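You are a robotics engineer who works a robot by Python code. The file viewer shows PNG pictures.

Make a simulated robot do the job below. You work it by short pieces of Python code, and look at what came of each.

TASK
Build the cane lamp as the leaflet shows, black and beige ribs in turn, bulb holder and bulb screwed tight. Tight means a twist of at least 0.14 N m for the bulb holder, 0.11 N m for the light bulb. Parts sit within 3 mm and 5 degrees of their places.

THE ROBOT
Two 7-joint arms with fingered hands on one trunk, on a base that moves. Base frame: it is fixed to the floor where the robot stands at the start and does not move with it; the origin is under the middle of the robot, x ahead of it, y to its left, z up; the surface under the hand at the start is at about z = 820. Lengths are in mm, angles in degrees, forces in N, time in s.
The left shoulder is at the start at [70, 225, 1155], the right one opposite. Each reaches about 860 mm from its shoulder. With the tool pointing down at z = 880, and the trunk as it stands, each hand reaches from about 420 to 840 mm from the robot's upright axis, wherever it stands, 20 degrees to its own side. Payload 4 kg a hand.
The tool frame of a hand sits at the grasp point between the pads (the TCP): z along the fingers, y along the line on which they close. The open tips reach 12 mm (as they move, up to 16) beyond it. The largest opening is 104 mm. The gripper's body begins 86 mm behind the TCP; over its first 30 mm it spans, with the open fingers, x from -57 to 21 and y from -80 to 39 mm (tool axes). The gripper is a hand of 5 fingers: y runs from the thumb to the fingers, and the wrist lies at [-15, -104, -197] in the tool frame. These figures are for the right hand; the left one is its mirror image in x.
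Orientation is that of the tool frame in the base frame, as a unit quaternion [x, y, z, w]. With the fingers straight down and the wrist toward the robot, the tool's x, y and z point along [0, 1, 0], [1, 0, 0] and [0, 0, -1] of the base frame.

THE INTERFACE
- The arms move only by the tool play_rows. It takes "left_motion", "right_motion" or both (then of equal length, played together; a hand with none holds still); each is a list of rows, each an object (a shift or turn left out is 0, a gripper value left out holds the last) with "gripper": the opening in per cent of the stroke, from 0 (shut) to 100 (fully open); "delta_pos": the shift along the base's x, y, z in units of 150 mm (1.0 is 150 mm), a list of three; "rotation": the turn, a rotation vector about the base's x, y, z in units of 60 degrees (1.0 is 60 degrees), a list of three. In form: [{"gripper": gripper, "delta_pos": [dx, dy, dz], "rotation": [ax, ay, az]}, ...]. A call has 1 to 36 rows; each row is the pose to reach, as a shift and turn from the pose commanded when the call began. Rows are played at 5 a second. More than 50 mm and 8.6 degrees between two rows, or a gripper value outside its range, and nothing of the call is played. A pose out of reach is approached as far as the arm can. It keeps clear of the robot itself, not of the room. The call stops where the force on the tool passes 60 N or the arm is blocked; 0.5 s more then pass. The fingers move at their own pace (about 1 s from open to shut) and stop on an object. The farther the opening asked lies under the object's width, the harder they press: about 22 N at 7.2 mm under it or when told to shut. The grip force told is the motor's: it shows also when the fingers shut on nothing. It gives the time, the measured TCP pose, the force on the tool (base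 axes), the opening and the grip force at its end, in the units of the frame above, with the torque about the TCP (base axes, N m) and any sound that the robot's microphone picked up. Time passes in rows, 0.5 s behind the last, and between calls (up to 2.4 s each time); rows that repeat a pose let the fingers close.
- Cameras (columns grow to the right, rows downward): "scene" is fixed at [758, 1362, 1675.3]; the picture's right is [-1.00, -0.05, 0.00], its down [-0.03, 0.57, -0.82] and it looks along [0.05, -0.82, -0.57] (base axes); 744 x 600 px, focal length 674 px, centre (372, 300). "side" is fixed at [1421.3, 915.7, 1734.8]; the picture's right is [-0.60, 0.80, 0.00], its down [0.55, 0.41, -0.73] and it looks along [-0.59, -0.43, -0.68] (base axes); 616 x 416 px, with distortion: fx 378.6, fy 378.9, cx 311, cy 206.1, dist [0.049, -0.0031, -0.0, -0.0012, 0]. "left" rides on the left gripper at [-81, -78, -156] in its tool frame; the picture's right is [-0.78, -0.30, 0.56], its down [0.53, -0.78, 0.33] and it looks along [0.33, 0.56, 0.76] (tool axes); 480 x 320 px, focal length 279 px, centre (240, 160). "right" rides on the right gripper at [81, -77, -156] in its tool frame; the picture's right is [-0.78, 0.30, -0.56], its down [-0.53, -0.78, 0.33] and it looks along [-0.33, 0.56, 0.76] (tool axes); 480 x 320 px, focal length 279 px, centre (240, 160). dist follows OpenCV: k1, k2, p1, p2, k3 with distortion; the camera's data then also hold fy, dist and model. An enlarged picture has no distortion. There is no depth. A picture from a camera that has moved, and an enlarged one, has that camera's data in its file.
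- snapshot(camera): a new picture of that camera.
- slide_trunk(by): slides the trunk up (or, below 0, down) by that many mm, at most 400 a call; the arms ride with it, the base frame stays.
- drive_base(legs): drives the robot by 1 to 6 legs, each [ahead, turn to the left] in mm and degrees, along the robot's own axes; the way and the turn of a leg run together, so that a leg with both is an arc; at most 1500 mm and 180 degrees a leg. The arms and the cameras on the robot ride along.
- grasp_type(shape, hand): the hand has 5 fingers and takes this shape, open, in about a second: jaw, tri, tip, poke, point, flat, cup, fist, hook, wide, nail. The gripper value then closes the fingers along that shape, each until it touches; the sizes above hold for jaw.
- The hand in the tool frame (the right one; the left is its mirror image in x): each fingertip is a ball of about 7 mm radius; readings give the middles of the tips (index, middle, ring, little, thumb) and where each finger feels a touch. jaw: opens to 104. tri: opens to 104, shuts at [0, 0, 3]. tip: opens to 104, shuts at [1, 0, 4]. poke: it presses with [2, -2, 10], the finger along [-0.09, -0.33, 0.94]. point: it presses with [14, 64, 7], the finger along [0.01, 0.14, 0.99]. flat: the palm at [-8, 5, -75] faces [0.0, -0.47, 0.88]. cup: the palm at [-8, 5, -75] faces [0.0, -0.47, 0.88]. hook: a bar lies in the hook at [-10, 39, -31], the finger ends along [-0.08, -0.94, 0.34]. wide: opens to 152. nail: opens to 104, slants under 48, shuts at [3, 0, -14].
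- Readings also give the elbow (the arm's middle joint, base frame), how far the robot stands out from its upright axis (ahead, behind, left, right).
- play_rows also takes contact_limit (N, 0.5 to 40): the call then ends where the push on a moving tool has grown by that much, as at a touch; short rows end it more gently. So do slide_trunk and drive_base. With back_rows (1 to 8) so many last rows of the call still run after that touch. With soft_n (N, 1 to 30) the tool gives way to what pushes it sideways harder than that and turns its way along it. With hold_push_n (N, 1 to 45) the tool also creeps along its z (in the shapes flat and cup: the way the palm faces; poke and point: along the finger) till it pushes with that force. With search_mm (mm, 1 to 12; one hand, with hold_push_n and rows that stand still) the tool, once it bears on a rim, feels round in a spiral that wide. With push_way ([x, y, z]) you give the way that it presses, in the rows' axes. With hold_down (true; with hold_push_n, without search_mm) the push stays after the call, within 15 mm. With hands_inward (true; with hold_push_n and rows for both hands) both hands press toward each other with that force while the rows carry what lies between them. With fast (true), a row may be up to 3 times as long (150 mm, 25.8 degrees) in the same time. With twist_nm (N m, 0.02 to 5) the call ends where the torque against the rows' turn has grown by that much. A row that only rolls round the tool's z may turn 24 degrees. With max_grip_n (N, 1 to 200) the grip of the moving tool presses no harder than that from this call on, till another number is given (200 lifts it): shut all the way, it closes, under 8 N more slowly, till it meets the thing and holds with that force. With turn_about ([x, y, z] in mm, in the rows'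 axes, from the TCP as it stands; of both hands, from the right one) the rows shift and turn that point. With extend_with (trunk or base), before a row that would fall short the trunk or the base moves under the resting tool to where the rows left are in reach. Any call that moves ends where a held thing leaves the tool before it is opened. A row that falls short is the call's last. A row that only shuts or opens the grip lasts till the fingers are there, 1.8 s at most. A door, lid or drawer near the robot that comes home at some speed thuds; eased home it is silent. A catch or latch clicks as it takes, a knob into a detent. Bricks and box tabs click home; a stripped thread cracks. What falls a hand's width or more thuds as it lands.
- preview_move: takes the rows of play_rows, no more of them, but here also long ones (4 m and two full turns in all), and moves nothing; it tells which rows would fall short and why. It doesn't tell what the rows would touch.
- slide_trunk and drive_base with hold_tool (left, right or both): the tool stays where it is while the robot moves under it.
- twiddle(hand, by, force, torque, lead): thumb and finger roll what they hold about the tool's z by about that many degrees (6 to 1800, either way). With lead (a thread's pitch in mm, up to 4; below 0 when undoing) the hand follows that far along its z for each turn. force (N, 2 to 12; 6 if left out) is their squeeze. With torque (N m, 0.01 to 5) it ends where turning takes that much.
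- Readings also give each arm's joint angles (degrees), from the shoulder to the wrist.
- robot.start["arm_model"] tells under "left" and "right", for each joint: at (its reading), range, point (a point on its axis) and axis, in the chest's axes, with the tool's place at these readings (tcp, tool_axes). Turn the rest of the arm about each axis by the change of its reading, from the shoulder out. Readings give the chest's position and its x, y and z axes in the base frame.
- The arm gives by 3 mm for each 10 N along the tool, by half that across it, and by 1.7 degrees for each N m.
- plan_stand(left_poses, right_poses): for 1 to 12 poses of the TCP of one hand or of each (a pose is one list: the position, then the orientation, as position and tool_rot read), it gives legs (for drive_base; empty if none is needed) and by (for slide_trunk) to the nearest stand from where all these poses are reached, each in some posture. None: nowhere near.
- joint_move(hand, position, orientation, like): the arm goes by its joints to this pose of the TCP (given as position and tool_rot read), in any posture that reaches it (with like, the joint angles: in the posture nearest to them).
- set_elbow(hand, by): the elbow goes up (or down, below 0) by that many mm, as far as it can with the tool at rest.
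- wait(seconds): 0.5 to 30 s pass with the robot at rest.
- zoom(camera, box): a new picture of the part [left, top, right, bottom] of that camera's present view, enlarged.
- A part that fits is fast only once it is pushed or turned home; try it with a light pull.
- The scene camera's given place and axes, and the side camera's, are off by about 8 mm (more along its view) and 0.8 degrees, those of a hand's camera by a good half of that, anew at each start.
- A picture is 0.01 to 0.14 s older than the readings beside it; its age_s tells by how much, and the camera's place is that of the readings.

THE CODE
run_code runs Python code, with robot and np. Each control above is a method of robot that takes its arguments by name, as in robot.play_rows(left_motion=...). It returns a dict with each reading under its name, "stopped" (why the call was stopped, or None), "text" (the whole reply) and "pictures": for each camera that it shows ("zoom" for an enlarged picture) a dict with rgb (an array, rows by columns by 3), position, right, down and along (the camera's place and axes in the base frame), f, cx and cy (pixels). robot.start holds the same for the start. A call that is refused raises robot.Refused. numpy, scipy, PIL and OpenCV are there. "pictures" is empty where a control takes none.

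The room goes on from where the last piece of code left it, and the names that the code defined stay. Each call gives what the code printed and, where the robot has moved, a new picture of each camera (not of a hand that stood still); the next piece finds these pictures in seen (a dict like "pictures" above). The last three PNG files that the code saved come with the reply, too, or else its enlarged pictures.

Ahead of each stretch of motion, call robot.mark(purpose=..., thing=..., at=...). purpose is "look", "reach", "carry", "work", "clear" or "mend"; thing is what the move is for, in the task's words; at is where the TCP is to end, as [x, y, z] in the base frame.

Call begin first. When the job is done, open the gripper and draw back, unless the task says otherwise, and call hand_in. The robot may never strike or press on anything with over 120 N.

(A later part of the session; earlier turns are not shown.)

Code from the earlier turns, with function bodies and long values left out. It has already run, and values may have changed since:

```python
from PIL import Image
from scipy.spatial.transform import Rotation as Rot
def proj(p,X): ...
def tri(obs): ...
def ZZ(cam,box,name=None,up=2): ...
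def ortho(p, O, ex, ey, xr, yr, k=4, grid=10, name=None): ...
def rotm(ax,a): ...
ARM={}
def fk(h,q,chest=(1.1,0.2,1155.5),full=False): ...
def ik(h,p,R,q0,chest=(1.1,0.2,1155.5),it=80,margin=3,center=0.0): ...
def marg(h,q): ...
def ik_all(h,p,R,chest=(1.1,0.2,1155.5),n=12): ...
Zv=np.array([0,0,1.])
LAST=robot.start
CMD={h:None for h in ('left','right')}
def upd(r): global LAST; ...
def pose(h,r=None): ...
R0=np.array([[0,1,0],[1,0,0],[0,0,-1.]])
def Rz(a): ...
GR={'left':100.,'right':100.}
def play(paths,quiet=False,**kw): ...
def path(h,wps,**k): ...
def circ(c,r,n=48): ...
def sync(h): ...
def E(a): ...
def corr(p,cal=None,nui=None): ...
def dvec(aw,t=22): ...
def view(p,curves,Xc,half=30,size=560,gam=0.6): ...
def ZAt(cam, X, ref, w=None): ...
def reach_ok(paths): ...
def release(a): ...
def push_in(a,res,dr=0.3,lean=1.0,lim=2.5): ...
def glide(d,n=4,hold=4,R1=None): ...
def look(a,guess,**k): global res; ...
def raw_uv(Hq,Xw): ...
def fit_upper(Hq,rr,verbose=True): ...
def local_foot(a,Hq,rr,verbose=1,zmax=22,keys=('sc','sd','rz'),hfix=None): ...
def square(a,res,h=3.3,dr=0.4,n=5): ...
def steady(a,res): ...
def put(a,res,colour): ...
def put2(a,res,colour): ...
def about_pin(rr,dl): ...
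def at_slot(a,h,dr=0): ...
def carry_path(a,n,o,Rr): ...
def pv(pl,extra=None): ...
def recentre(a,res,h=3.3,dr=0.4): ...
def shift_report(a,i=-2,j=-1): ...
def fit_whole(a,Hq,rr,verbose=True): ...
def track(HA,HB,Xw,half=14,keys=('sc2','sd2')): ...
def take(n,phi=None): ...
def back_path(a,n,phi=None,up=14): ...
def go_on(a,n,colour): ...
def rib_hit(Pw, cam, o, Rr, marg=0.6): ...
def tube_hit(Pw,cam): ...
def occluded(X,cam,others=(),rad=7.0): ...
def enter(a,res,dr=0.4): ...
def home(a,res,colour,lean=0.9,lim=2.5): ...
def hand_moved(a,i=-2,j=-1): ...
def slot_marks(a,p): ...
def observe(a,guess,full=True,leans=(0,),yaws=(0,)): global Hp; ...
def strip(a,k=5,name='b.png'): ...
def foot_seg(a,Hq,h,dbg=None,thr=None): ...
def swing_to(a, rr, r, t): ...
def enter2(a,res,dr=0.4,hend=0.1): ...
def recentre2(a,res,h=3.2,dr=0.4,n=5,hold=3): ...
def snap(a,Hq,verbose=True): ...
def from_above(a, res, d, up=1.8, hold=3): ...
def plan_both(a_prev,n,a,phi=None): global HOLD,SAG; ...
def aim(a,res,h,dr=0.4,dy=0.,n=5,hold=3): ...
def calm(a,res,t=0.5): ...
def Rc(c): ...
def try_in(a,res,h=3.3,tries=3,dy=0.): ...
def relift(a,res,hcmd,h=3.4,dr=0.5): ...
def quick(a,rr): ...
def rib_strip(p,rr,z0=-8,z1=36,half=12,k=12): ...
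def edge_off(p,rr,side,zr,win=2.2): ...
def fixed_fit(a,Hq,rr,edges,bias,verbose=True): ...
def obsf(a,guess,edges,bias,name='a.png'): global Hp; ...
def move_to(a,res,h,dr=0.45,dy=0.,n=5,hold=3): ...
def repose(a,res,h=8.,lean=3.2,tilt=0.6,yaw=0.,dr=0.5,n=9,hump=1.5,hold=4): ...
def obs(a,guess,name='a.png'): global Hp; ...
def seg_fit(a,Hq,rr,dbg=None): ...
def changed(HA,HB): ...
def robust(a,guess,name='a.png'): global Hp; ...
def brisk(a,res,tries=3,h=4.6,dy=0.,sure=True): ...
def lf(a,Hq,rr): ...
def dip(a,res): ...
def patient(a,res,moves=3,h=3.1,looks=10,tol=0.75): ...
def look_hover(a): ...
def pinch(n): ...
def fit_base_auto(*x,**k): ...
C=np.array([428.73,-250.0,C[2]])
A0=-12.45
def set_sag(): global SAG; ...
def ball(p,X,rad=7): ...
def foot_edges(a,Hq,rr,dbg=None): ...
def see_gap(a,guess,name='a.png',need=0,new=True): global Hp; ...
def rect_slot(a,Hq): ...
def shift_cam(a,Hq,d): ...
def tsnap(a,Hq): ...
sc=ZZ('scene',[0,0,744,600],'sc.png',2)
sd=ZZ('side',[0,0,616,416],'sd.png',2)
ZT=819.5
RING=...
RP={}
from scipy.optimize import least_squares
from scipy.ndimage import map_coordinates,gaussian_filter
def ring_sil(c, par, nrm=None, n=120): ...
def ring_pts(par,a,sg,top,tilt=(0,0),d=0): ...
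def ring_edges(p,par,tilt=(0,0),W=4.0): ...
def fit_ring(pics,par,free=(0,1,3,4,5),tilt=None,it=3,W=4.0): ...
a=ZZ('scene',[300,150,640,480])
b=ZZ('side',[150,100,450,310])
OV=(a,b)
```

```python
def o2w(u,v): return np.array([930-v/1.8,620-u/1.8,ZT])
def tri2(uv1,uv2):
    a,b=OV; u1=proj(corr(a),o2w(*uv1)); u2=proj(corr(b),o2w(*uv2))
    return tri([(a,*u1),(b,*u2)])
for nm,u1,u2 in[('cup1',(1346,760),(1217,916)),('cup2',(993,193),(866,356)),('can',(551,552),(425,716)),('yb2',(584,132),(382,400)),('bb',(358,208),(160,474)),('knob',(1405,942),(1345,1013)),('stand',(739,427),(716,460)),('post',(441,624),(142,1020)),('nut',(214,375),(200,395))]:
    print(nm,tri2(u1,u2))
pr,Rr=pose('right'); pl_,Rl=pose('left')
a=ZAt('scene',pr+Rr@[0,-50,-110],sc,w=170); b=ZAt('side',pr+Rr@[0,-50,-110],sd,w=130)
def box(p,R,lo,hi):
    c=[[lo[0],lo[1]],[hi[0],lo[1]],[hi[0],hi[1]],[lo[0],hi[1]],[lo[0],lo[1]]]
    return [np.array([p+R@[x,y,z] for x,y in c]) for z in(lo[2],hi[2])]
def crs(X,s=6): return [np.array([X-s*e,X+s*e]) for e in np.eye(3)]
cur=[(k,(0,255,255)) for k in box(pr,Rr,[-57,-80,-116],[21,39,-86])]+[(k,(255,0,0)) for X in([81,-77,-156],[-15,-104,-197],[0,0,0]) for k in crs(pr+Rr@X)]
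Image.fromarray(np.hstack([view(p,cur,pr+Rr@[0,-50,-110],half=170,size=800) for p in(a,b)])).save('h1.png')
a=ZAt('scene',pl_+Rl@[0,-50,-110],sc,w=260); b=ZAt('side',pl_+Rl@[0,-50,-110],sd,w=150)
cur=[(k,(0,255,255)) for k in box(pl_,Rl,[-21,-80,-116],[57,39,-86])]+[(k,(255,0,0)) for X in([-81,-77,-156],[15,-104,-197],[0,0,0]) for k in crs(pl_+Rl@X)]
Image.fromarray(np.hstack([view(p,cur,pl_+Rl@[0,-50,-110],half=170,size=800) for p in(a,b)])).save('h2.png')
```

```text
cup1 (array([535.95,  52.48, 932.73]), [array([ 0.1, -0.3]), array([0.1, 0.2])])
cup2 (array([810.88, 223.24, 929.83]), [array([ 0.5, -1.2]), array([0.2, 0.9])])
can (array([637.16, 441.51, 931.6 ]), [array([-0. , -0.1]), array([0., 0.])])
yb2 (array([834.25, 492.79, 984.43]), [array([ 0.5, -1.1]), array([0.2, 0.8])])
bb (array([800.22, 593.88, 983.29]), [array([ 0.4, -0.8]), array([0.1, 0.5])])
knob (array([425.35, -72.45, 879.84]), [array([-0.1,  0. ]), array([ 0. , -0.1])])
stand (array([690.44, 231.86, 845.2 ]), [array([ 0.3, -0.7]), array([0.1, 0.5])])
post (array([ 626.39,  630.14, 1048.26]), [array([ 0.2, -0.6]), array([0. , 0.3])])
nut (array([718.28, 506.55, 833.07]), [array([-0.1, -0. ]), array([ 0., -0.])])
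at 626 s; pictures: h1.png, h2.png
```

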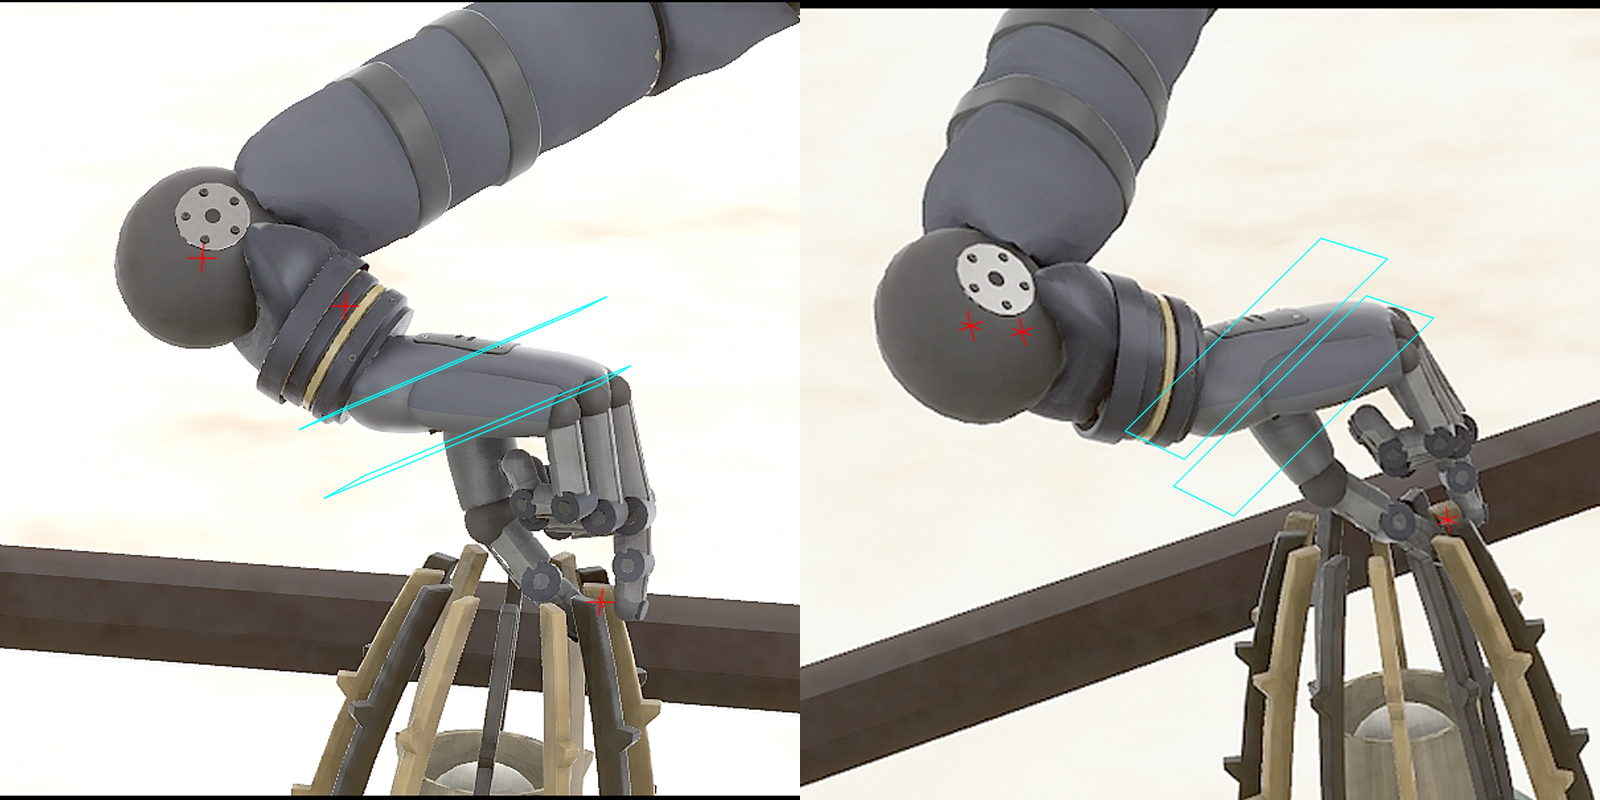

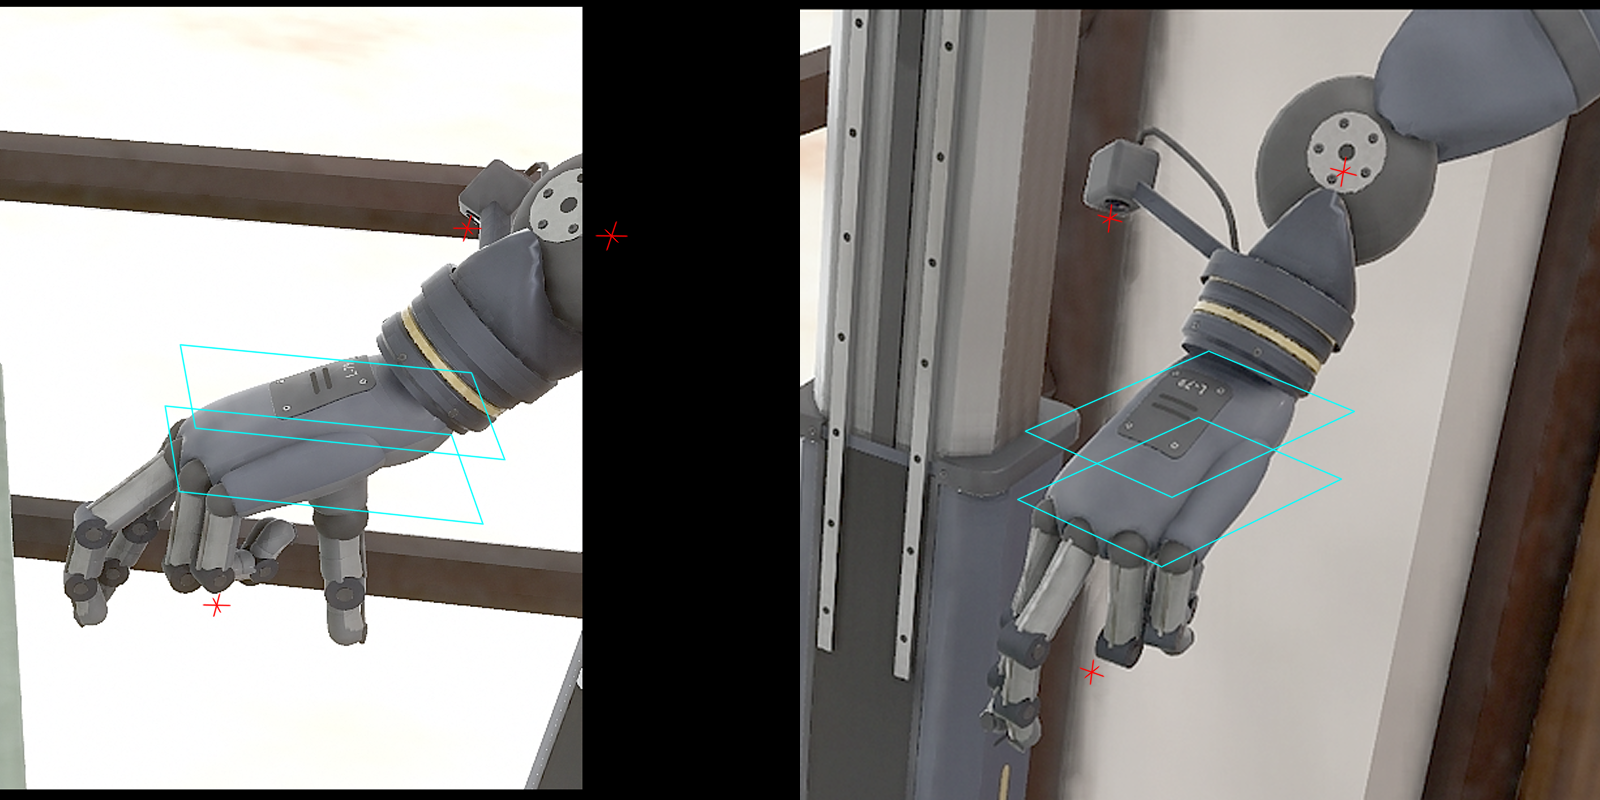

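```python
def seg(a,b,r,n=4): return [(*(np.array(a)+(np.array(b)-np.array(a))*t),r) for t in np.linspace(0,1,n)]
def hand_spheres(h,yi=37,yt=-38):
    S=[]
    for x in(-41,-17,5): S+=seg((x,-45,-108),(x,18,-82),16,5)
    S+=[(-15,-66,-135,38),(-15,-85,-165,36),(-15,-104,-197,42),(86,-85,-167,21)]+seg((70,-82,-160),(20,-70,-140),7)
    for x in(-10,-27,-44): S+=[(x,y,z,9) for y,z in((25,-80),(28,-60),(28,-38),(10,-40),(-4,-56))]
    S+=seg((8,25,-85),(5,yi+8,-45),9.5)+seg((5,yi+8,-45),(2,yi+2,-12),9)+seg((5,-45,-90),(3,yt-8,-50),13)+seg((3,yt-8,-50),(1,yt-2,-12),9)
    S=np.array(S,float)
    if h=='left': S[:,0]*=-1
    return S
OBS={'cup1':(536,52.5,30,934),'cup2':(811,223,30,931),'can':(637,441.5,29,933),'yb2':(834,493,28,930),'yb2n':(834,493,15,986),'bb':(800,594,28,930),'bbn':(800,594,15,986),'yb1':(753,-125,28,930),'yb1n':(753,-125,15,986),'stand':(690.5,232,36,846),'post':(626,630,24,1050),'cap':(425.4,-72.5,53,845),'knob':(425.4,-72.5,14,881),'bar':(575,-75,20,837),'rack':(695,-200,50,850)}
LZ=np.array([853,875,883,890,920,950,957,963,985,1005,1013,1020,1040,1061.]); LR=np.array([87,88,95,87,85,80,85,78,71,64,71,60,52,44.])
def wsph(h,p,R,S=None):
    S=hand_spheres(h) if S is None else S
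    return np.c_[p+S[:,:3]@R.T,S[:,3]]
def clear(W,skip=()):
    out={}
    for k,(x,y,r,t) in OBS.items():
        dr=np.hypot(W[:,0]-x,W[:,1]-y)-r; dz=W[:,2]-t
        out[k]=(np.where((dr>0)&(dz>0),np.hypot(dr,dz),np.maximum(dr,dz))-W[:,3]).min()
    dr=(866+0.18*W[:,1]-W[:,0])*0.984; dz=W[:,2]-1035
    out['ledge']=(np.where((dr>0)&(dz>0),np.hypot(dr,dz),np.maximum(dr,dz))-W[:,3]).min()
    zz=np.linspace(853,1061,105); rr=np.interp(zz,LZ,LR); rad=np.hypot(W[:,0]-C[0],W[:,1]-C[1])
    out['lamp']=(np.hypot(np.maximum(rad[:,None]-rr[None],0),W[:,2][:,None]-zz[None]).min(1)-W[:,3]).min()
    for k in skip: out.pop(k)
    k=min(out,key=out.get); return round(out[k],1),k
def hh(W1,W2): return round((np.linalg.norm(W1[:,None,:3]-W2[None,:,:3],axis=2)-W1[:,None,3]-W2[None,:,3]).min(),1)
def pair(c,psi,tau,d):
    o={}
    for h,s in(('right',1),('left',-1)):
        o[h]=(np.asarray(c,float)+Rz(psi)@[0,-s*d,0],Rz(psi)@rotm([1,0,0],np.radians(s*tau))@R0)
    return o
QN={'right':np.array([45,45,-45,90,30,-30,40.]),'left':np.array([45,45,-45,90,30,-30,40.])}
print(ARM['left']['at'],ARM['right']['at'])
def bestq(h,p,R,cz):
    qs=ik_all(h,p,R,(0.1,-0.2,cz),n=5)
    return qs[0] if qs else None
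for nm,c,d,psis in(('L',[*RING['L']['c'],831],94,(-30,-15,0,15,30,45,60)),('M',[*RING['M']['c'],831],84,(-45,-30,-15,0,15,30)),('S',[*RING['S']['c'],831],70,(-30,-15,0,15,30,45,60)),('lampL',[C[0],C[1],894],94,(-45,-30,-15,0)),('lampM',[C[0],C[1],968],84,(-45,-30,-15,0)),('lampS',[C[0],C[1],1024],70,(-30,))):
    for psi in psis:
        s=f'{nm} psi {psi}: '
        for tau in(8,12,16,20):
            P=pair(c,psi,tau,d); Wr=wsph('right',*P['right']); Wl=wsph('left',*P['left'])
            s+=f' | t{tau} R{clear(Wr)} L{clear(Wl)} hh {hh(Wr,Wl)}'
        print(s.replace('np.float64',''))
```

```text
[  68.63   10.44  -34.1    94.35   27.56 -114.27   38.21] [ -4.91 115.36  15.68 115.06  96.44 -56.43  35.8 ]
L psi -30:  | t8 R((95.1), 'cup1') L((34.4), 'can') hh 22.2 | t12 R((94.5), 'cup1') L((29.9), 'can') hh 47.2 | t16 R((94.0), 'cup1') L((25.6), 'can') hh 72.7 | t20 R((92.7), 'cup1') L((21.7), 'can') hh 98.6
L psi -15:  | t8 R((62.8), 'cup1') L((56.0), 'can') hh 22.2 | t12 R((60.8), 'cup1') L((54.1), 'can') hh 47.2 | t16 R((58.7), 'cup1') L((52.5), 'can') hh 72.7 | t20 R((56.6), 'cup1') L((50.9), 'can') hh 98.6
L psi 0:  | t8 R((42.6), 'cup1') L((89.5), 'can') hh 22.2 | t12 R((37.9), 'cup1') L((88.0), 'can') hh 47.2 | t16 R((33.5), 'cup1') L((86.5), 'can') hh 72.7 | t20 R((29.5), 'cup1') L((85.0), 'can') hh 98.6
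L psi 15:  | t8 R((39.7), 'cup1') L((109.1), 'can') hh 22.2 | t12 R((33.7), 'cup1') L((108.7), 'can') hh 47.2 | t16 R((28.0), 'cup1') L((108.4), 'can') hh 72.7 | t20 R((22.6), 'cup1') L((108.1), 'can') hh 98.6
L psi 30:  | t8 R((31.2), 'cup1') L((134.3), 'can') hh 22.2 | t12 R((24.4), 'cup1') L((134.9), 'can') hh 47.2 | t16 R((15.0), 'cup1') L((135.6), 'can') hh 72.7 | t20 R((5.5), 'cup1') L((136.3), 'can') hh 98.6
L psi 45:  | t8 R((29.2), 'cup1') L((161.6), 'can') hh 22.2 | t12 R((21.8), 'cup1') L((163.1), 'can') hh 47.2 | t16 R((14.7), 'cup1') L((164.5), 'can') hh 72.7 | t20 R((8.0), 'cup1') L((166.0), 'can') hh 98.6
L psi 60:  | t8 R((29.0), 'stand') L((173.7), 'cup1') hh 22.2 | t12 R((26.0), 'stand') L((185.9), 'cup1') hh 47.2 | t16 R((23.3), 'stand') L((193.0), 'can') hh 72.7 | t20 R((21.1), 'stand') L((194.5), 'can') hh 98.6
M psi -45:  | t8 R((-2.6), 'cup1') L((16.2), 'cup2') hh 2.2 | t12 R((-3.7), 'cup1') L((9.3), 'cup2') hh 27.2 | t16 R((-3.9), 'cup1') L((2.7), 'cup2') hh 52.7 | t20 R((-3.1), 'cup1') L((-3.6), 'cup2') hh 78.6
M psi -30:  | t8 R((24.2), 'cup1') L((23.6), 'cup2') hh 2.2 | t12 R((27.1), 'cup1') L((18.1), 'cup2') hh 27.2 | t16 R((30.6), 'cup1') L((12.8), 'cup2') hh 52.7 | t20 R((33.1), 'bar') L((7.9), 'cup2') hh 78.6
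M psi -15:  | t8 R((35.4), 'yb1') L((29.6), 'cup2') hh 2.2 | t12 R((34.5), 'yb1') L((25.6), 'cup2') hh 27.2 | t16 R((33.9), 'yb1') L((21.9), 'cup2') hh 52.7 | t20 R((33.4), 'yb1') L((18.6), 'cup2') hh 78.6
M psi 0:  | t8 R((9.3), 'yb1') L((15.5), 'stand') hh 2.2 | t12 R((5.7), 'yb1') L((11.5), 'stand') hh 27.2 | t16 R((2.5), 'yb1') L((7.6), 'stand') hh 52.7 | t20 R((-0.2), 'yb1') L((4.0), 'stand') hh 78.6
M psi 15:  | t8 R((2.5), 'yb1') L((10.5), 'stand') hh 2.2 | t12 R((-3.1), 'yb1') L((6.5), 'stand') hh 27.2 | t16 R((-8.3), 'yb1') L((2.5), 'stand') hh 52.7 | t20 R((-13.3), 'yb1') L((-1.4), 'stand') hh 78.6
M psi 30:  | t8 R((-4.4), 'yb1') L((20.6), 'cup1') hh 2.2 | t12 R((-11.5), 'yb1') L((20.1), 'stand') hh 27.2 | t16 R((-18.0), 'yb1') L((18.0), 'stand') hh 52.7 | t20 R((-24.2), 'yb1') L((16.3), 'stand') hh 78.6
S psi -30:  | t8 R((11.0), 'stand') L((-31.6), 'yb2') hh -25.8 | t12 R((7.0), 'stand') L((-35.7), 'yb2') hh -0.8 | t16 R((3.1), 'stand') L((-37.2), 'yb2') hh 24.7 | t20 R((-0.7), 'stand') L((-35.2), 'yb2') hh 50.6
S psi -15:  | t8 R((19.6), 'stand') L((-21.1), 'yb2') hh -25.8 | t12 R((16.1), 'stand') L((-21.7), 'yb2') hh -0.8 | t16 R((12.9), 'stand') L((-21.5), 'yb2') hh 24.7 | t20 R((10.0), 'stand') L((-21.6), 'yb2') hh 50.6
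S psi 0:  | t8 R((4.0), 'cup2') L((9.9), 'yb2') hh -25.8 | t12 R((0.3), 'cup2') L((9.4), 'yb2') hh -0.8 | t16 R((-2.9), 'cup2') L((7.0), 'yb2') hh 24.7 | t20 R((-5.6), 'cup2') L((4.7), 'yb2') hh 50.6
S psi 15:  | t8 R((-1.5), 'cup2') L((-6.5), 'can') hh -25.8 | t12 R((-7.0), 'cup2') L((-7.2), 'can') hh -0.8 | t16 R((-12.2), 'cup2') L((-6.9), 'can') hh 24.7 | t20 R((-17.1), 'cup2') L((-5.1), 'can') hh 50.6
S psi 30:  | t8 R((-6.8), 'cup2') L((-11.1), 'can') hh -25.8 | t12 R((-13.4), 'cup2') L((-13.4), 'can') hh -0.8 | t16 R((-19.7), 'cup2') L((-14.4), 'can') hh 24.7 | t20 R((-25.3), 'cup2') L((-18.3), 'can') hh 50.6
S psi 45:  | t8 R((-7.1), 'cup2') L((-23.2), 'can') hh -25.8 | t12 R((-10.9), 'cup2') L((-27.2), 'can') hh -0.8 | t16 R((-13.4), 'cup2') L((-27.3), 'can') hh 24.7 | t20 R((-16.3), 'cup2') L((-28.2), 'can') hh 50.6
S psi 60:  | t8 R((-0.4), 'cup2') L((-29.6), 'can') hh -25.8 | t12 R((-4.2), 'cup2') L((-33.6), 'can') hh -0.8 | t16 R((-7.7), 'cup2') L((-38.0), 'can') hh 24.7 | t20 R((-10.8), 'cup2') L((-38.6), 'can') hh 50.6
lampL psi -45:  | t8 R((6.5), 'lamp') L((6.5), 'lamp') hh 22.2 | t12 R((7.3), 'lamp') L((7.3), 'lamp') hh 47.2 | t16 R((8.1), 'lamp') L((8.1), 'lamp') hh 72.7 | t20 R((8.9), 'lamp') L((8.9), 'lamp') hh 98.6
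lampL psi -30:  | t8 R((6.5), 'lamp') L((6.5), 'lamp') hh 22.2 | t12 R((7.3), 'lamp') L((7.3), 'lamp') hh 47.2 | t16 R((8.1), 'lamp') L((8.1), 'lamp') hh 72.7 | t20 R((8.9), 'lamp') L((8.9), 'lamp') hh 98.6
lampL psi -15:  | t8 R((6.5), 'lamp') L((6.5), 'lamp') hh 22.2 | t12 R((7.3), 'lamp') L((7.3), 'lamp') hh 47.2 | t16 R((8.1), 'lamp') L((8.1), 'lamp') hh 72.7 | t20 R((8.9), 'lamp') L((8.9), 'lamp') hh 98.6
lampL psi 0:  | t8 R((6.5), 'lamp') L((6.5), 'lamp') hh 22.2 | t12 R((7.3), 'lamp') L((7.3), 'lamp') hh 47.2 | t16 R((8.1), 'lamp') L((8.1), 'lamp') hh 72.7 | t20 R((8.9), 'lamp') L((8.9), 'lamp') hh 98.6
lampM psi -45:  | t8 R((9.9), 'lamp') L((9.9), 'lamp') hh 2.2 | t12 R((10.6), 'lamp') L((10.6), 'lamp') hh 27.2 | t16 R((11.3), 'lamp') L((11.3), 'lamp') hh 52.7 | t20 R((12.0), 'lamp') L((12.0), 'lamp') hh 78.6
lampM psi -30:  | t8 R((9.9), 'lamp') L((9.9), 'lamp') hh 2.2 | t12 R((10.6), 'lamp') L((10.6), 'lamp') hh 27.2 | t16 R((11.3), 'lamp') L((11.3), 'lamp') hh 52.7 | t20 R((12.0), 'lamp') L((12.0), 'lamp') hh 78.6
lampM psi -15:  | t8 R((9.9), 'lamp') L((9.9), 'lamp') hh 2.2 | t12 R((10.6), 'lamp') L((10.6), 'lamp') hh 27.2 | t16 R((11.3), 'lamp') L((11.3), 'lamp') hh 52.7 | t20 R((12.0), 'lamp') L((12.0), 'lamp') hh 78.6
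lampM psi 0:  | t8 R((9.9), 'lamp') L((9.9), 'lamp') hh 2.2 | t12 R((10.6), 'lamp') L((10.6), 'lamp') hh 27.2 | t16 R((11.3), 'lamp') L((11.3), 'lamp') hh 52.7 | t20 R((12.0), 'lamp') L((12.0), 'lamp') hh 78.6
lampS psi -30:  | t8 R((15.3), 'lamp') L((15.3), 'lamp') hh -25.8 | t12 R((15.7), 'lamp') L((15.7), 'lamp') hh -0.8 | t16 R((16.0), 'lamp') L((16.0), 'lamp') hh 24.7 | t20 R((16.3), 'lamp') L((16.3), 'lamp') hh 50.6
at 626 s; pictures: none, as the robot has not moved
```

```python
qn={'right':np.array([45,50,-30,90,30,-30,20.]),'left':np.array([45,50,-30,90,30,-30,20.])}
def ikq(h,p,R,cz,q0=None):
    q,e=ik(h,p,R,qn[h] if q0 is None else q0,(0.1,-0.2,cz),center=0.3)
    P=fk(h,q,(0.1,-0.2,cz),True)[2]
    return q,e,P[3]
for cz in(1160,1230,1300,1360):
    print('chest',cz)
    for nm,c,d,psi in(('L',[*RING['L']['c'],831],94,10),('L',[*RING['L']['c'],831],94,25),('M',[*RING['M']['c'],831],84,-18),('over',[C[0],C[1],1095],94,-25),('lampL',[C[0],C[1],894],94,-25)):
        P=pair(c,psi,14,d); s=f'  {nm} {psi}:'
        for h in P:
            q,e,el=ikq(h,*P[h],cz); s+=f' {h[0]} e{e:.0f} m{marg(h,q):.0f} {q.round().astype(int)} elb{el.round().astype(int)}'
        print(s)
```

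```text
chest 1160
  L 10: r e0 m21 [ 56  -2 -77  86  23 -76  77] elb[ 345 -194  979] l e0 m27 [ -4  81 -17 117  50 -41  57] elb[  85  550 1102]
  L 25: r e0 m22 [ 59  -1 -76  79  35 -63  58] elb[ 355 -200  995] l e0 m18 [-17  66   1 126  34 -61  69] elb[  50  527 1027]
  M -18: r e0 m34 [ 52  11 -54  75  17 -75  71] elb[ 335 -271  968] l e0 m43 [ 61  20 -53  53  64 -54   6] elb[ 352  325 1019]
  over -25: r e0 m5 [ -5  85  39 139  80 -92  74] elb[  84 -555 1143] l e0 m30 [103   7 -82  97  74 -72  74] elb[ 391  243 1236]
  lampL -25: r e5 m3 [-27  62  20 141  40 -75  67] elb[  19 -519 1017] l e0 m29 [ 66   6 -79  99  39 -74  69] elb[ 373  240 1028]
chest 1230
  L 10: r e0 m20 [ 46  -3 -75  79  14 -69  73] elb[ 309 -187 1005] l e0 m34 [ -4  70 -22 110  42 -38  53] elb[  81  534 1112]
  L 25: r e0 m20 [ 51  -3 -75  72  28 -56  54] elb[ 328 -190 1026] l e0 m26 [-16  59  -7 118  26 -54  67] elb[  42  505 1057]
  M -18: r e0 m31 [ 46   8 -53  68  12 -66  70] elb[ 316 -257 1012] l e0 m39 [ 57  16 -52  42  65 -47  -3] elb[ 348  300 1067]
  over -25: r e10 m3 [-16  77  37 141  68 -87  71] elb[  69 -550 1167] l e0 m30 [ 92   7 -83 100  62 -73  76] elb[ 400  244 1243]
  lampL -25: r e0 m8 [-28  53  10 136  27 -68  63] elb[  -6 -490 1047] l e0 m28 [ 52   5 -75  95  28 -71  62] elb[ 334  235 1031]
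chest 1300
  L 10: r e0 m18 [ 40  -5 -74  69   8 -59  72] elb[ 282 -175 1051] l e0 m44 [ -2  62 -26 100  38 -33  49] elb[  81  511 1135]
  L 25: r e0 m17 [ 45  -6 -75  61  24 -47  51] elb[ 305 -173 1073] l e0 m36 [-14  51 -12 108  19 -47  64] elb[  37  478 1090]
  M -18: r e0 m28 [ 43   5 -53  56   8 -55  72] elb[ 306 -237 1069] l e0 m13 [ 59   5 -45  15  73 -38 -26] elb[ 359  240 1140]
  over -25: r e15 m3 [-23  70  29 141  54 -80  69] elb[  45 -539 1198] l e0 m30 [ 79   7 -82 101  50 -74  74] elb[ 394  243 1238]
  lampL -25: r e0 m16 [-28  52  -1 128  17 -57  68] elb[  -8 -486 1113] l e0 m27 [ 42   4 -72  87  20 -63  56] elb[ 295  227 1058]
chest 1360
  L 10: r e0 m14 [ 36  -9 -75  56   4 -48  73] elb[ 265 -156 1103] l e0 m54 [  0  55 -31  90  35 -27  45] elb[  87  489 1162]
  L 25: r e0 m13 [ 42 -10 -76  46  24 -36  48] elb[ 289 -147 1125] l e0 m46 [-12  44 -15  98  15 -40  61] elb[  38  451 1121]
  M -18: r e0 m23 [ 43   0 -55  40   5 -43  74] elb[ 305 -207 1128] l e40 m23 [ 54  10 -73  25  96 -27 -21] elb[ 339  265 1172]
  over -25: r e6 m3 [-27  62  20 141  40 -75  67] elb[  20 -519 1218] l e0 m29 [ 66   6 -79  99  39 -74  69] elb[ 373  241 1229]
  lampL -25: r e0 m26 [-26  49  -8 118  10 -49  69] elb[  -7 -472 1154] l e0 m25 [ 36   2 -71  79  16 -55  53] elb[ 270  217 1097]
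at 626 s; pictures: none, as the robot has not moved
```

```python
for cz in(1230,1290,1350):
    print('chest',cz)
    for nm,c,d,psi in(('L',[*RING['L']['c'],831],94,-5),('L',[*RING['L']['c'],831],94,5),('M',[*RING['M']['c'],831],84,-15),('over',[C[0],C[1],1095],94,-10),('over',[C[0],C[1],1095],94,0),('over',[C[0],C[1],1095],94,10),('lampL',[C[0],C[1],894],94,-10),('lampL',[C[0],C[1],894],94,0),('lampL',[C[0],C[1],894],94,10)):
        P=pair(c,psi,14,d); s=f'  {nm} {psi}:'
        for h in P:
            q,e,el=ikq(h,*P[h],cz); s+=f' {h[0]} e{e:.0f} m{marg(h,q):.0f} {q.round().astype(int)} elb{el.round().astype(int)}'
        print(s)
a=ZZ('side',[230,0,450,150],'t1.png',2)
```

```text
chest 1230
  L -5: r e0 m16 [ 40  -7 -74  82   2 -81  87] elb[ 285 -165  986] l e0 m44 [ 11  71 -34 100  69 -34  19] elb[ 110  532 1115]
  L 5: r e0 m19 [ 44  -4 -75  81  10 -73  78] elb[ 302 -182  999] l e0 m37 [  2  72 -27 107  51 -35  43] elb[  91  535 1117]
  M -15: r e0 m32 [ 47   9 -53  67  14 -64  67] elb[ 318 -260 1015] l e0 m40 [ 56  17 -51  46  60 -47   5] elb[ 341  308 1060]
  over -10: r e0 m9 [ 36 107 -32 135  82 -50  58] elb[  33 -543 1311] l e0 m27 [ 99   4 -89 106  61 -79 100] elb[ 396  230 1283]
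  over 0: r e0 m16 [ 33 104 -29 128  91 -49  40] elb[  48 -548 1297] l e0 m24 [105   1 -93 107  64 -83 115] elb[ 389  208 1317]
  over 10: r e0 m23 [ 35  95 -28 121  97 -55  24] elb[  73 -555 1256] l e0 m19 [111  -4 -96 107  70 -87 129] elb[ 377  180 1345]
  lampL -10: r e0 m16 [-27  61  11 128  43 -55  47] elb[  17 -517 1083] l e0 m26 [ 47   3 -75 100  15 -84  77] elb[ 314  221 1007]
  lampL 0: r e0 m22 [ -2  89 -28 122  49 -30  57] elb[  87 -555 1217] l e0 m21 [ 39  -2 -72 102   5 -93  81] elb[284 197 980]
  lampL 10: r e0 m28 [  8  84 -33 116  71 -31  27] elb[  93 -552 1190] l e0 m14 [  28   -9  -66  102  -12 -100   79] elb[228 157 948]
chest 1290
  L -5: r e0 m15 [ 35  -8 -74  73  -4 -72  87] elb[ 260 -159 1028] l e0 m52 [ 13  65 -39  92  68 -29  14] elb[ 118  518 1145]
  L 5: r e0 m17 [ 38  -6 -74  72   4 -64  77] elb[ 277 -173 1038] l e0 m46 [  3  64 -31  98  47 -31  40] elb[  94  518 1139]
  M -15: r e0 m29 [ 44   6 -53  57  11 -54  67] elb[ 309 -243 1063] l e0 m29 [ 55  11 -50  31  65 -39  -8] elb[ 344  273 1112]
  over -10: r e0 m8 [ 26 107 -37 136  67 -41  67] elb[  47 -544 1372] l e0 m27 [ 86   4 -88 107  49 -83  99] elb[ 400  229 1268]
  over 0: r e0 m15 [ 22 104 -32 129  80 -38  45] elb[  59 -548 1361] l e0 m23 [ 92   0 -93 108  52 -87 115] elb[ 400  207 1301]
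  over 10: r e0 m22 [ 26  96 -31 122  91 -44  24] elb[  74 -554 1320] l e21 m3 [  30  -20  -54  109  -17 -112   63] elb[ 234   97 1033]
  lampL -10: r e0 m23 [-19  76 -15 121  28 -38  70] elb[  59 -543 1202] l e0 m25 [ 36   2 -71  94   6 -77  71] elb[ 270  216 1027]
  lampL 0: r e0 m28 [ -5  79 -29 116  43 -30  53] elb[  81 -547 1215] l e0 m21 [ 30  -2 -70  96  -4 -85  77] elb[ 241  196 1009]
  lampL 10: r e0 m35 [  7  77 -36 109  65 -29  25] elb[  96 -544 1207] l e0 m16 [ 23  -7 -67  96 -15 -91  81] elb[203 168 993]
chest 1350
  L -5: r e0 m13 [ 32 -10 -74  62  -8 -62  90] elb[ 243 -146 1080] l e0 m63 [ 16  59 -47  81  72 -22   7] elb[ 132  501 1179]
  L 5: r e0 m15 [ 35  -8 -75  60   0 -54  79] elb[ 260 -158 1088] l e0 m56 [  5  58 -37  88  46 -25  36] elb[ 102  499 1168]
  M -15: r e0 m24 [ 44   1 -54  41   8 -42  69] elb[ 308 -215 1121] l e13 m7 [ 57   3 -63   9  95 -29 -31] elb[ 352  227 1178]
  over -10: r e0 m10 [-22  61  23 134  54 -70  45] elb[  29 -517 1201] l e0 m27 [ 69   4 -84 105  35 -86  91] elb[ 380  228 1236]
  over 0: r e0 m17 [  8 101 -30 127  65 -30  54] elb[  79 -550 1408] l e0 m19 [ 69   0 -85 107  31 -96 103] elb[ 378  208 1232]
  over 10: r e0 m23 [ 15  93 -31 121  82 -36  26] elb[  84 -555 1363] l e0 m3 [  34  -14  -62  107  -10 -112   74] elb[ 253  127 1093]
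  lampL -10: r e0 m31 [-16  65 -21 113  24 -35  63] elb[  48 -522 1206] l e0 m24 [ 30   1 -70  86   1 -68  70] elb[ 241  211 1068]
  lampL 0: r e0 m37 [ -4  70 -32 107  39 -27  48] elb[  78 -531 1224] l e0 m21 [ 25  -2 -69  88  -9 -75  78] elb[ 217  196 1055]
  lampL 10: r e0 m43 [  7  70 -41 101  62 -25  21] elb[ 101 -531 1228] l e0 m17 [ 20  -6 -68  88 -18 -81  85] elb[ 190  174 1046]
at 626 s; pictures: t1.png
```

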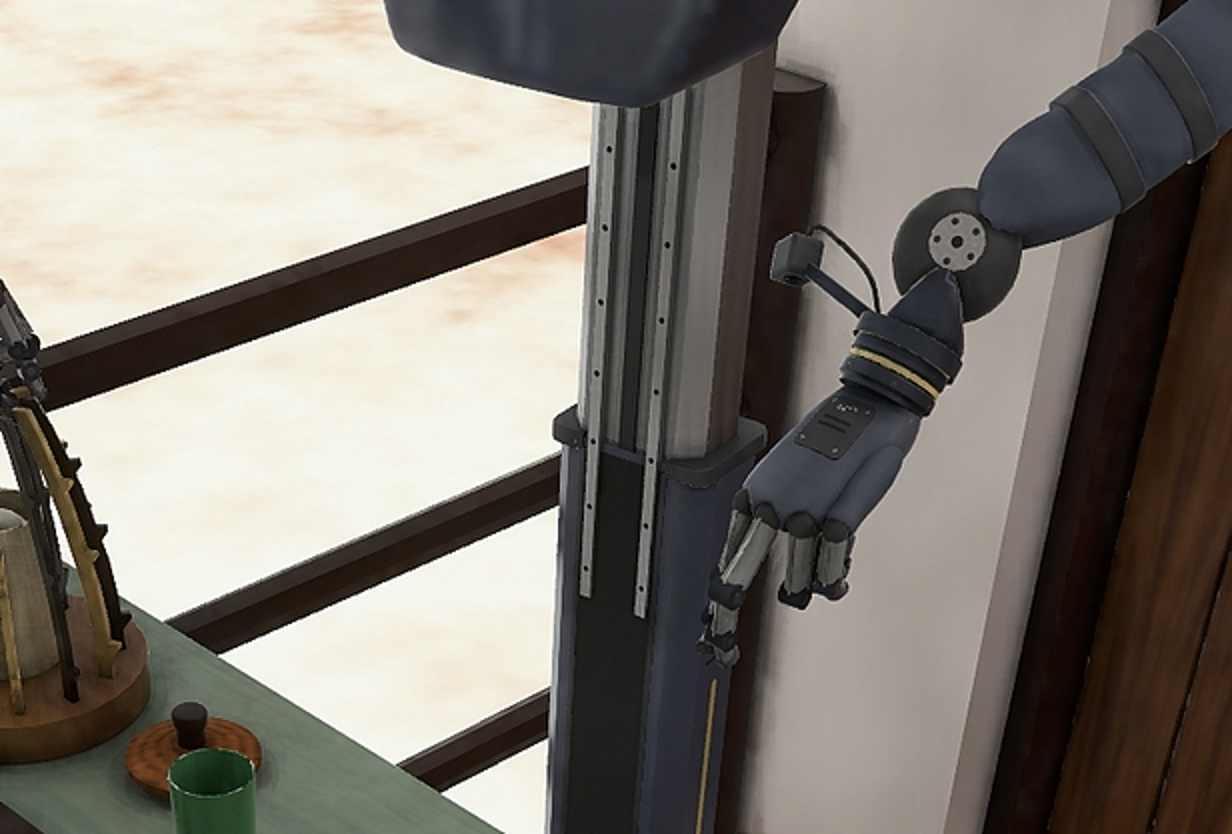

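```python
def arm_spheres(h,q,chest):
    P=fk(h,q,chest,True)[2]
    S=seg(P[1],P[3],55,8)+seg(P[3],P[3]+(P[5]-P[3])*0.6,50,6)+seg(P[3]+(P[5]-P[3])*0.6,P[5],42,4)
    return np.array(S)
def swivel_scan(h,p,R,chest,q0=None):
    q,e=ik(h,p,R,qn[h] if q0 is None else q0,chest,center=0.3)
    if e>2: return []
    out=[q]
    for sg in(1,-1):
        qq=q.copy(); nprev=None
        for i in range(60):
            pp,RR,P,A=fk(h,qq,chest,True); J=np.vstack([np.cross(A,pp-P).T/300,A.T]); nv=np.linalg.svd(J)[2][-1]
            if nprev is None: nv=nv*sg
            elif nv@nprev<0: nv=-nv
            nprev=nv; q2,e=ik(h,p,R,qq+nv*10,chest)
            if e>2 or marg(h,q2)<4 or np.abs(q2-qq).max()<1.5: break
            qq=q2; out=out+[qq] if sg>0 else [qq]+out
    return out
print([np.round(x) for x in fk('right',LAST['right_joint angles'],LAST['chest position'],True)[2]])
for cz in(1230,1300):
  ch=(0.1,-0.2,cz)
  for nm,c,d,psi in(('L',[*RING['L']['c'],831],94,5),('M',[*RING['M']['c'],831],84,-15)):
    P=pair(c,psi,14,d); print(cz,nm)
    for q in swivel_scan('right',*P['right'],ch)[::3]:
        print('   ',q.round().astype(int),'m',int(marg('right',q)),fk('right',q,ch,True)[2][3].round().astype(int),clear(arm_spheres('right',q,ch)))
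```

```text
[array([  70., -155., 1434.]), array([  70., -225., 1434.]), array([ 135., -289., 1394.]), array([ 299., -421., 1298.]), array([ 388., -401., 1256.]), array([ 565., -317., 1177.]), array([ 519., -295., 1155.])]
1230 L
    [ 23 -16 -48  81 -11 -73  52] m 7 [ 203 -121  946] (np.float64(110.6), 'cup1')
    [ 35  -8 -64  81   1 -74  68] m 15 [ 264 -164  969] (np.float64(46.8), 'lamp')
    [ 49  -3 -81  81  14 -72  83] m 19 [ 319 -187 1016] (np.float64(0.3), 'lamp')
    [ 63  -3 -98  81  26 -67  99] m 20 [ 362 -188 1079] (np.float64(-4.6), 'lamp')
    [  77   -7 -115   81   36  -59  114] m 16 [ 385 -167 1150] (np.float64(46.7), 'lamp')
    [  90  -15 -131   81   45  -48  128] m 7 [ 385 -125 1216] (np.float64(110.6), 'cup1')
1230 M
    [ 33 -15  -7  67 -16 -63  34] m 7 [ 261 -135  975] (np.float64(25.6), 'lamp')
    [ 37  -4 -26  67  -3 -65  48] m 19 [ 281 -196  978] (np.float64(-8.7), 'lamp')
    [ 44   6 -46  67  10 -64  62] m 29 [ 309 -247 1002] (np.float64(-43.8), 'lamp')
    [ 54  13 -66  67  22 -61  75] m 35 [ 338 -280 1044] (np.float64(-49.9), 'lamp')
    [ 65  15 -87  67  33 -55  88] m 38 [ 364 -293 1096] (np.float64(-43.1), 'lamp')
    [  77   14 -109   67   44  -48  100] m 36 [ 385 -285 1150] (np.float64(-7.8), 'lamp')
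    [  87    8 -129   67   53  -38  112] m 17 [ 398 -256 1202] (np.float64(25.8), 'lamp')
1300 L
    [ 18 -17 -45  70 -16 -60  51] m 5 [ 182 -113 1010] (np.float64(110.6), 'cup1')
    [ 29  -9 -62  70  -5 -63  67] m 13 [ 237 -154 1024] (np.float64(88.9), 'lamp')
    [ 42  -5 -80  70   7 -62  83] m 17 [ 291 -176 1060] (np.float64(41.8), 'lamp')
    [ 55  -5 -99  70  19 -59  98] m 18 [ 337 -177 1111] (np.float64(34.0), 'lamp')
    [  68   -9 -117   70   29  -53  114] m 13 [ 366 -155 1170] (np.float64(74.4), 'lamp')
    [  79  -17 -135   70   39  -45  129] m 5 [ 373 -115 1227] (np.float64(110.6), 'cup1')
1300 M
    [ 33 -16  -5  55 -18 -50  35] m 7 [ 258 -135 1044] (np.float64(32.2), 'lamp')
    [ 35  -5 -25  55  -6 -53  49] m 17 [ 275 -185 1044] (np.float64(3.3), 'lamp')
    [ 42   3 -46  55   6 -53  63] m 26 [ 299 -228 1062] (np.float64(-13.8), 'lamp')
    [ 50   9 -68  55  18 -51  76] m 31 [ 327 -256 1095] (np.float64(-27.5), 'lamp')
    [ 60  10 -90  55  30 -46  89] m 33 [ 354 -265 1136] (np.float64(-14.5), 'lamp')
    [  70    9 -112   55   40  -40  102] m 31 [ 377 -256 1181] (np.float64(14.6), 'lamp')
    [  79    3 -133   55   50  -32  115] m 13 [ 391 -228 1221] (np.float64(40.9), 'lamp')
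at 626 s; pictures: none, as the robot has not moved
```

```python
def sim_path(h,pl,q0=None,chest=None,S=None,skip=(),every=3,verbose=True):
    q=np.array(LAST[h+'_joint angles'] if q0 is None else q0,float); chest=LAST['chest position'] if chest is None else chest
    worst=[]
    for i,(p,R,g) in enumerate(pl):
        q,e=ik(h,p,R,q,chest,center=0.02,it=20)
        ca=clear(arm_spheres(h,q,chest)); chd=clear(wsph(h,p,R,S),skip)
        if verbose and (i%every==0 or i==len(pl)-1): print(i,p.round().astype(int),'e%.0f m%.0f'%(e,marg(h,q)),q.round().astype(int),fk(h,q,chest,True)[2][3].round().astype(int),'arm',float(ca[0]),ca[1],'hand',float(chd[0]),chd[1])
    return q
sync('left')
PSI_L=5; TAU=14
PL=pair([*RING['L']['c'],831+125],PSI_L,TAU,94+8)
p0,R0_=CMD['right']; print(p0,np.degrees(Rot.from_matrix(R0_@R0.T).as_euler('ZXY')))
up1=p0-dvec(A0+180,15)*38; up2=up1+Zv*24
pf,Rf=PL['right']
def mixR(Ra,Rb,u): return (Rot.from_rotvec(Rot.from_matrix(Rb@Ra.T).as_rotvec()*u)*Rot.from_matrix(Ra)).as_matrix()
yaw0=A0+180
def Rat(yaw,u): return Rz(yaw)@mixR(Rz(-yaw0)@R0_,Rz(-PSI_L)@Rf,u)
w=[(up1,R0_),(up2,Rat(yaw0-6,0)),(np.array([440,-170,1125.]),Rat(120,0.25)),(np.array([480,-30,1110.]),Rat(72,0.55)),(np.array([492,120,1050.]),Rat(28,0.85)),(pf,Rf)]
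plR=path('right',w,v=32,w=7.8,blend=0.45)
plR=[(p,R,17. if i<4 else min(60.,17+(i-3)*6.)) for i,(p,R,_) in enumerate(plR)]
print(len(plR),pv(plR))
sim_path('right',plR,S=hand_spheres('right',12,-14),every=2)
n0=10
plL=[(*CMD['left'],100.)]*n0+[(p,R,60.) for p,R,_ in path('left',[PL['left']],n=len(plR)-n0)]
print(reach_ok({'left':plL}))
sim_path('left',plL,every=8)
print(min(hh(wsph('right',*a[:2]),wsph('left',*b[:2])) for a,b in zip(plR,plL)))
```

```text
[ 392.4 -242.6 1054.7] [159.3  -11.5  -29.44]
25 every row is in reach
0 [ 394 -243 1062] e0 m3 [  62   40  -87   64  128 -112 -142] [ 303 -423 1309] arm 122.2 lamp hand -5.8 lamp
2 [ 402 -244 1112] e0 m5 [  67   45  -88   70  135 -110 -135] [ 296 -446 1338] arm 166.7 lamp hand 44.1 lamp
4 [ 416 -218 1119] e0 m17 [  65   49  -84   76  138  -98 -122] [ 281 -461 1339] arm 173.9 lamp hand 52.0 lamp
6 [ 430 -189 1122] e0 m27 [  63   52  -80   83  137  -84 -110] [ 265 -474 1337] arm 175.5 lamp hand 56.3 lamp
8 [ 443 -155 1122] e0 m31 [ 61  54 -78  91 133 -68 -95] [ 256 -480 1334] arm 172.7 lamp hand 66.3 lamp
10 [ 456 -113 1119] e0 m40 [ 60  53 -78  98 124 -52 -76] [ 259 -476 1331] arm 170.0 lamp hand 91.7 lamp
12 [ 469  -67 1113] e0 m40 [ 64  49 -85 104 108 -37 -48] [ 277 -463 1335] arm 171.4 lamp hand 128.9 lamp
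14 [ 479  -20 1103] e0 m37 [ 70  43 -94 107  76 -28  -3] [ 310 -434 1344] arm 171.8 lamp hand 145.7 lamp
16 [ 485   31 1086] e0 m38 [ 62  33 -88 106  46 -39  33] [ 325 -388 1301] arm 165.1 lamp hand 156.8 cup1
18 [ 489   84 1064] e0 m44 [ 55  21 -83 100  31 -52  52] [ 330 -327 1256] arm 143.1 lamp hand 135.4 cup1
20 [ 492  128 1031] e0 m33 [ 49  10 -81  91  20 -61  65] [ 321 -264 1222] arm 118.7 lamp hand 115.0 cup1
22 [492 162 981] e0 m24 [ 43   1 -80  78  10 -62  76] [ 298 -210 1195] arm 107.9 lamp hand 73.8 cup1
24 [491 178 956] e0 m19 [ 41  -4 -79  70   6 -61  82] [ 286 -182 1187] arm 115.3 lamp hand 58.6 cup1
True
0 [ 349  371 1070] e0 m13 [ 45  98 -88 131  21 -27  65] [  50  554 1454] arm 426.6 post hand 267.7 can
8 [ 349  371 1070] e0 m13 [ 42  98 -85 131  20 -27  66] [  52  554 1456] arm 426.6 post hand 267.7 can
16 [ 405  375 1018] e0 m28 [ 39  86 -83 116  22 -24  71] [  97  553 1404] arm 355.7 post hand 192.2 can
24 [474 381 956] e0 m49 [ 38  72 -81  95  31 -17  71] [ 146  533 1342] arm 275.1 post hand 104.1 can
75.9
at 626 s; pictures: scene, side
```

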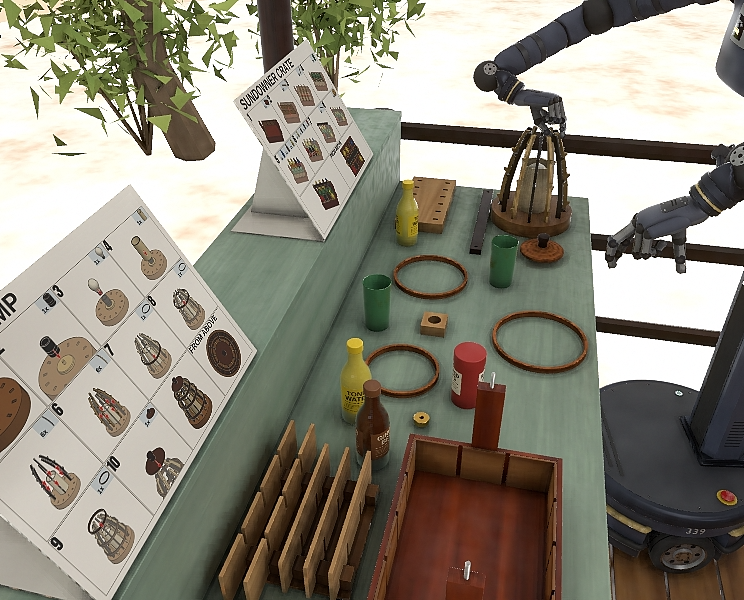

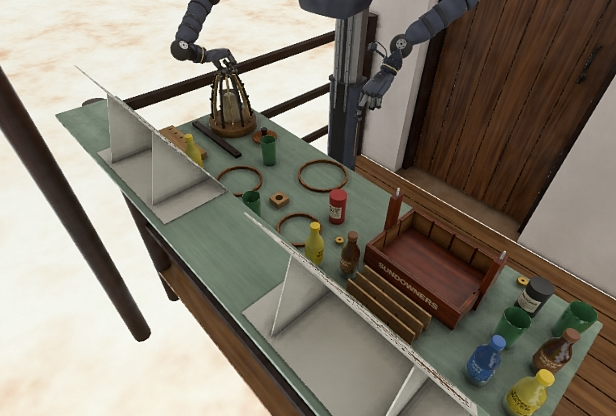

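```python
robot.mark(purpose='reach',thing='large ring',at=[float(x) for x in PL['left'][0]])
r=upd(robot.grasp_type(shape='tip',hand='left')); GR['left']=100.
r=release(180)
robot.mark(purpose='reach',thing='large ring',at=[float(x) for x in PL['right'][0]])
r=play({'right':plR,'left':plL})
for h in('right','left'): print(h,r[h+'_fingertips'])
print(r['chest position'])
```

```text
t634.1 right [491.3 178.3 956.1] err [-0.09  0.21  0.1 ] [-0.09 -0.22  0.12] F [0.3, -0.1, -0.5] M [0.05, -0.03, -0.01] w 62.3 gf 0.0 q [ 45  -4 -86  70  10 -61  87] elb [ 301 -183 1203]
t634.1 left [472.6 382.4 956. ] err [-1.01  1.09  0.  ] [ 0.01  0.09 -0.27] F [-0.1, 1.2, -0.1] M [0.02, 0.01, -0.01] w 64.2 gf 0.1 q [ 44  72 -88  95  28 -16  76] elb [ 150  533 1348]
    left joints allow a turn about the tool's z of: [330.0, -170.0]
    right joints allow a turn about the tool's z of: [20.0, -70.0]
right [[0.7, 38.4, 2.9], [-9.9, -3.4, -47.2], [-25.2, -6.4, -55.6], [-36.1, -7.7, -61.9], [-0.1, -38.8, 3.0]]
left [[-0.7, 37.8, 4.3], [8.7, -3.7, -47.4], [25.3, -7.5, -54.2], [36.2, -7.2, -60.5], [0.4, -38.6, 2.5]]
[0.7, -0.3, 1433.9]
at 634 s; pictures: scene, right, left, side
```

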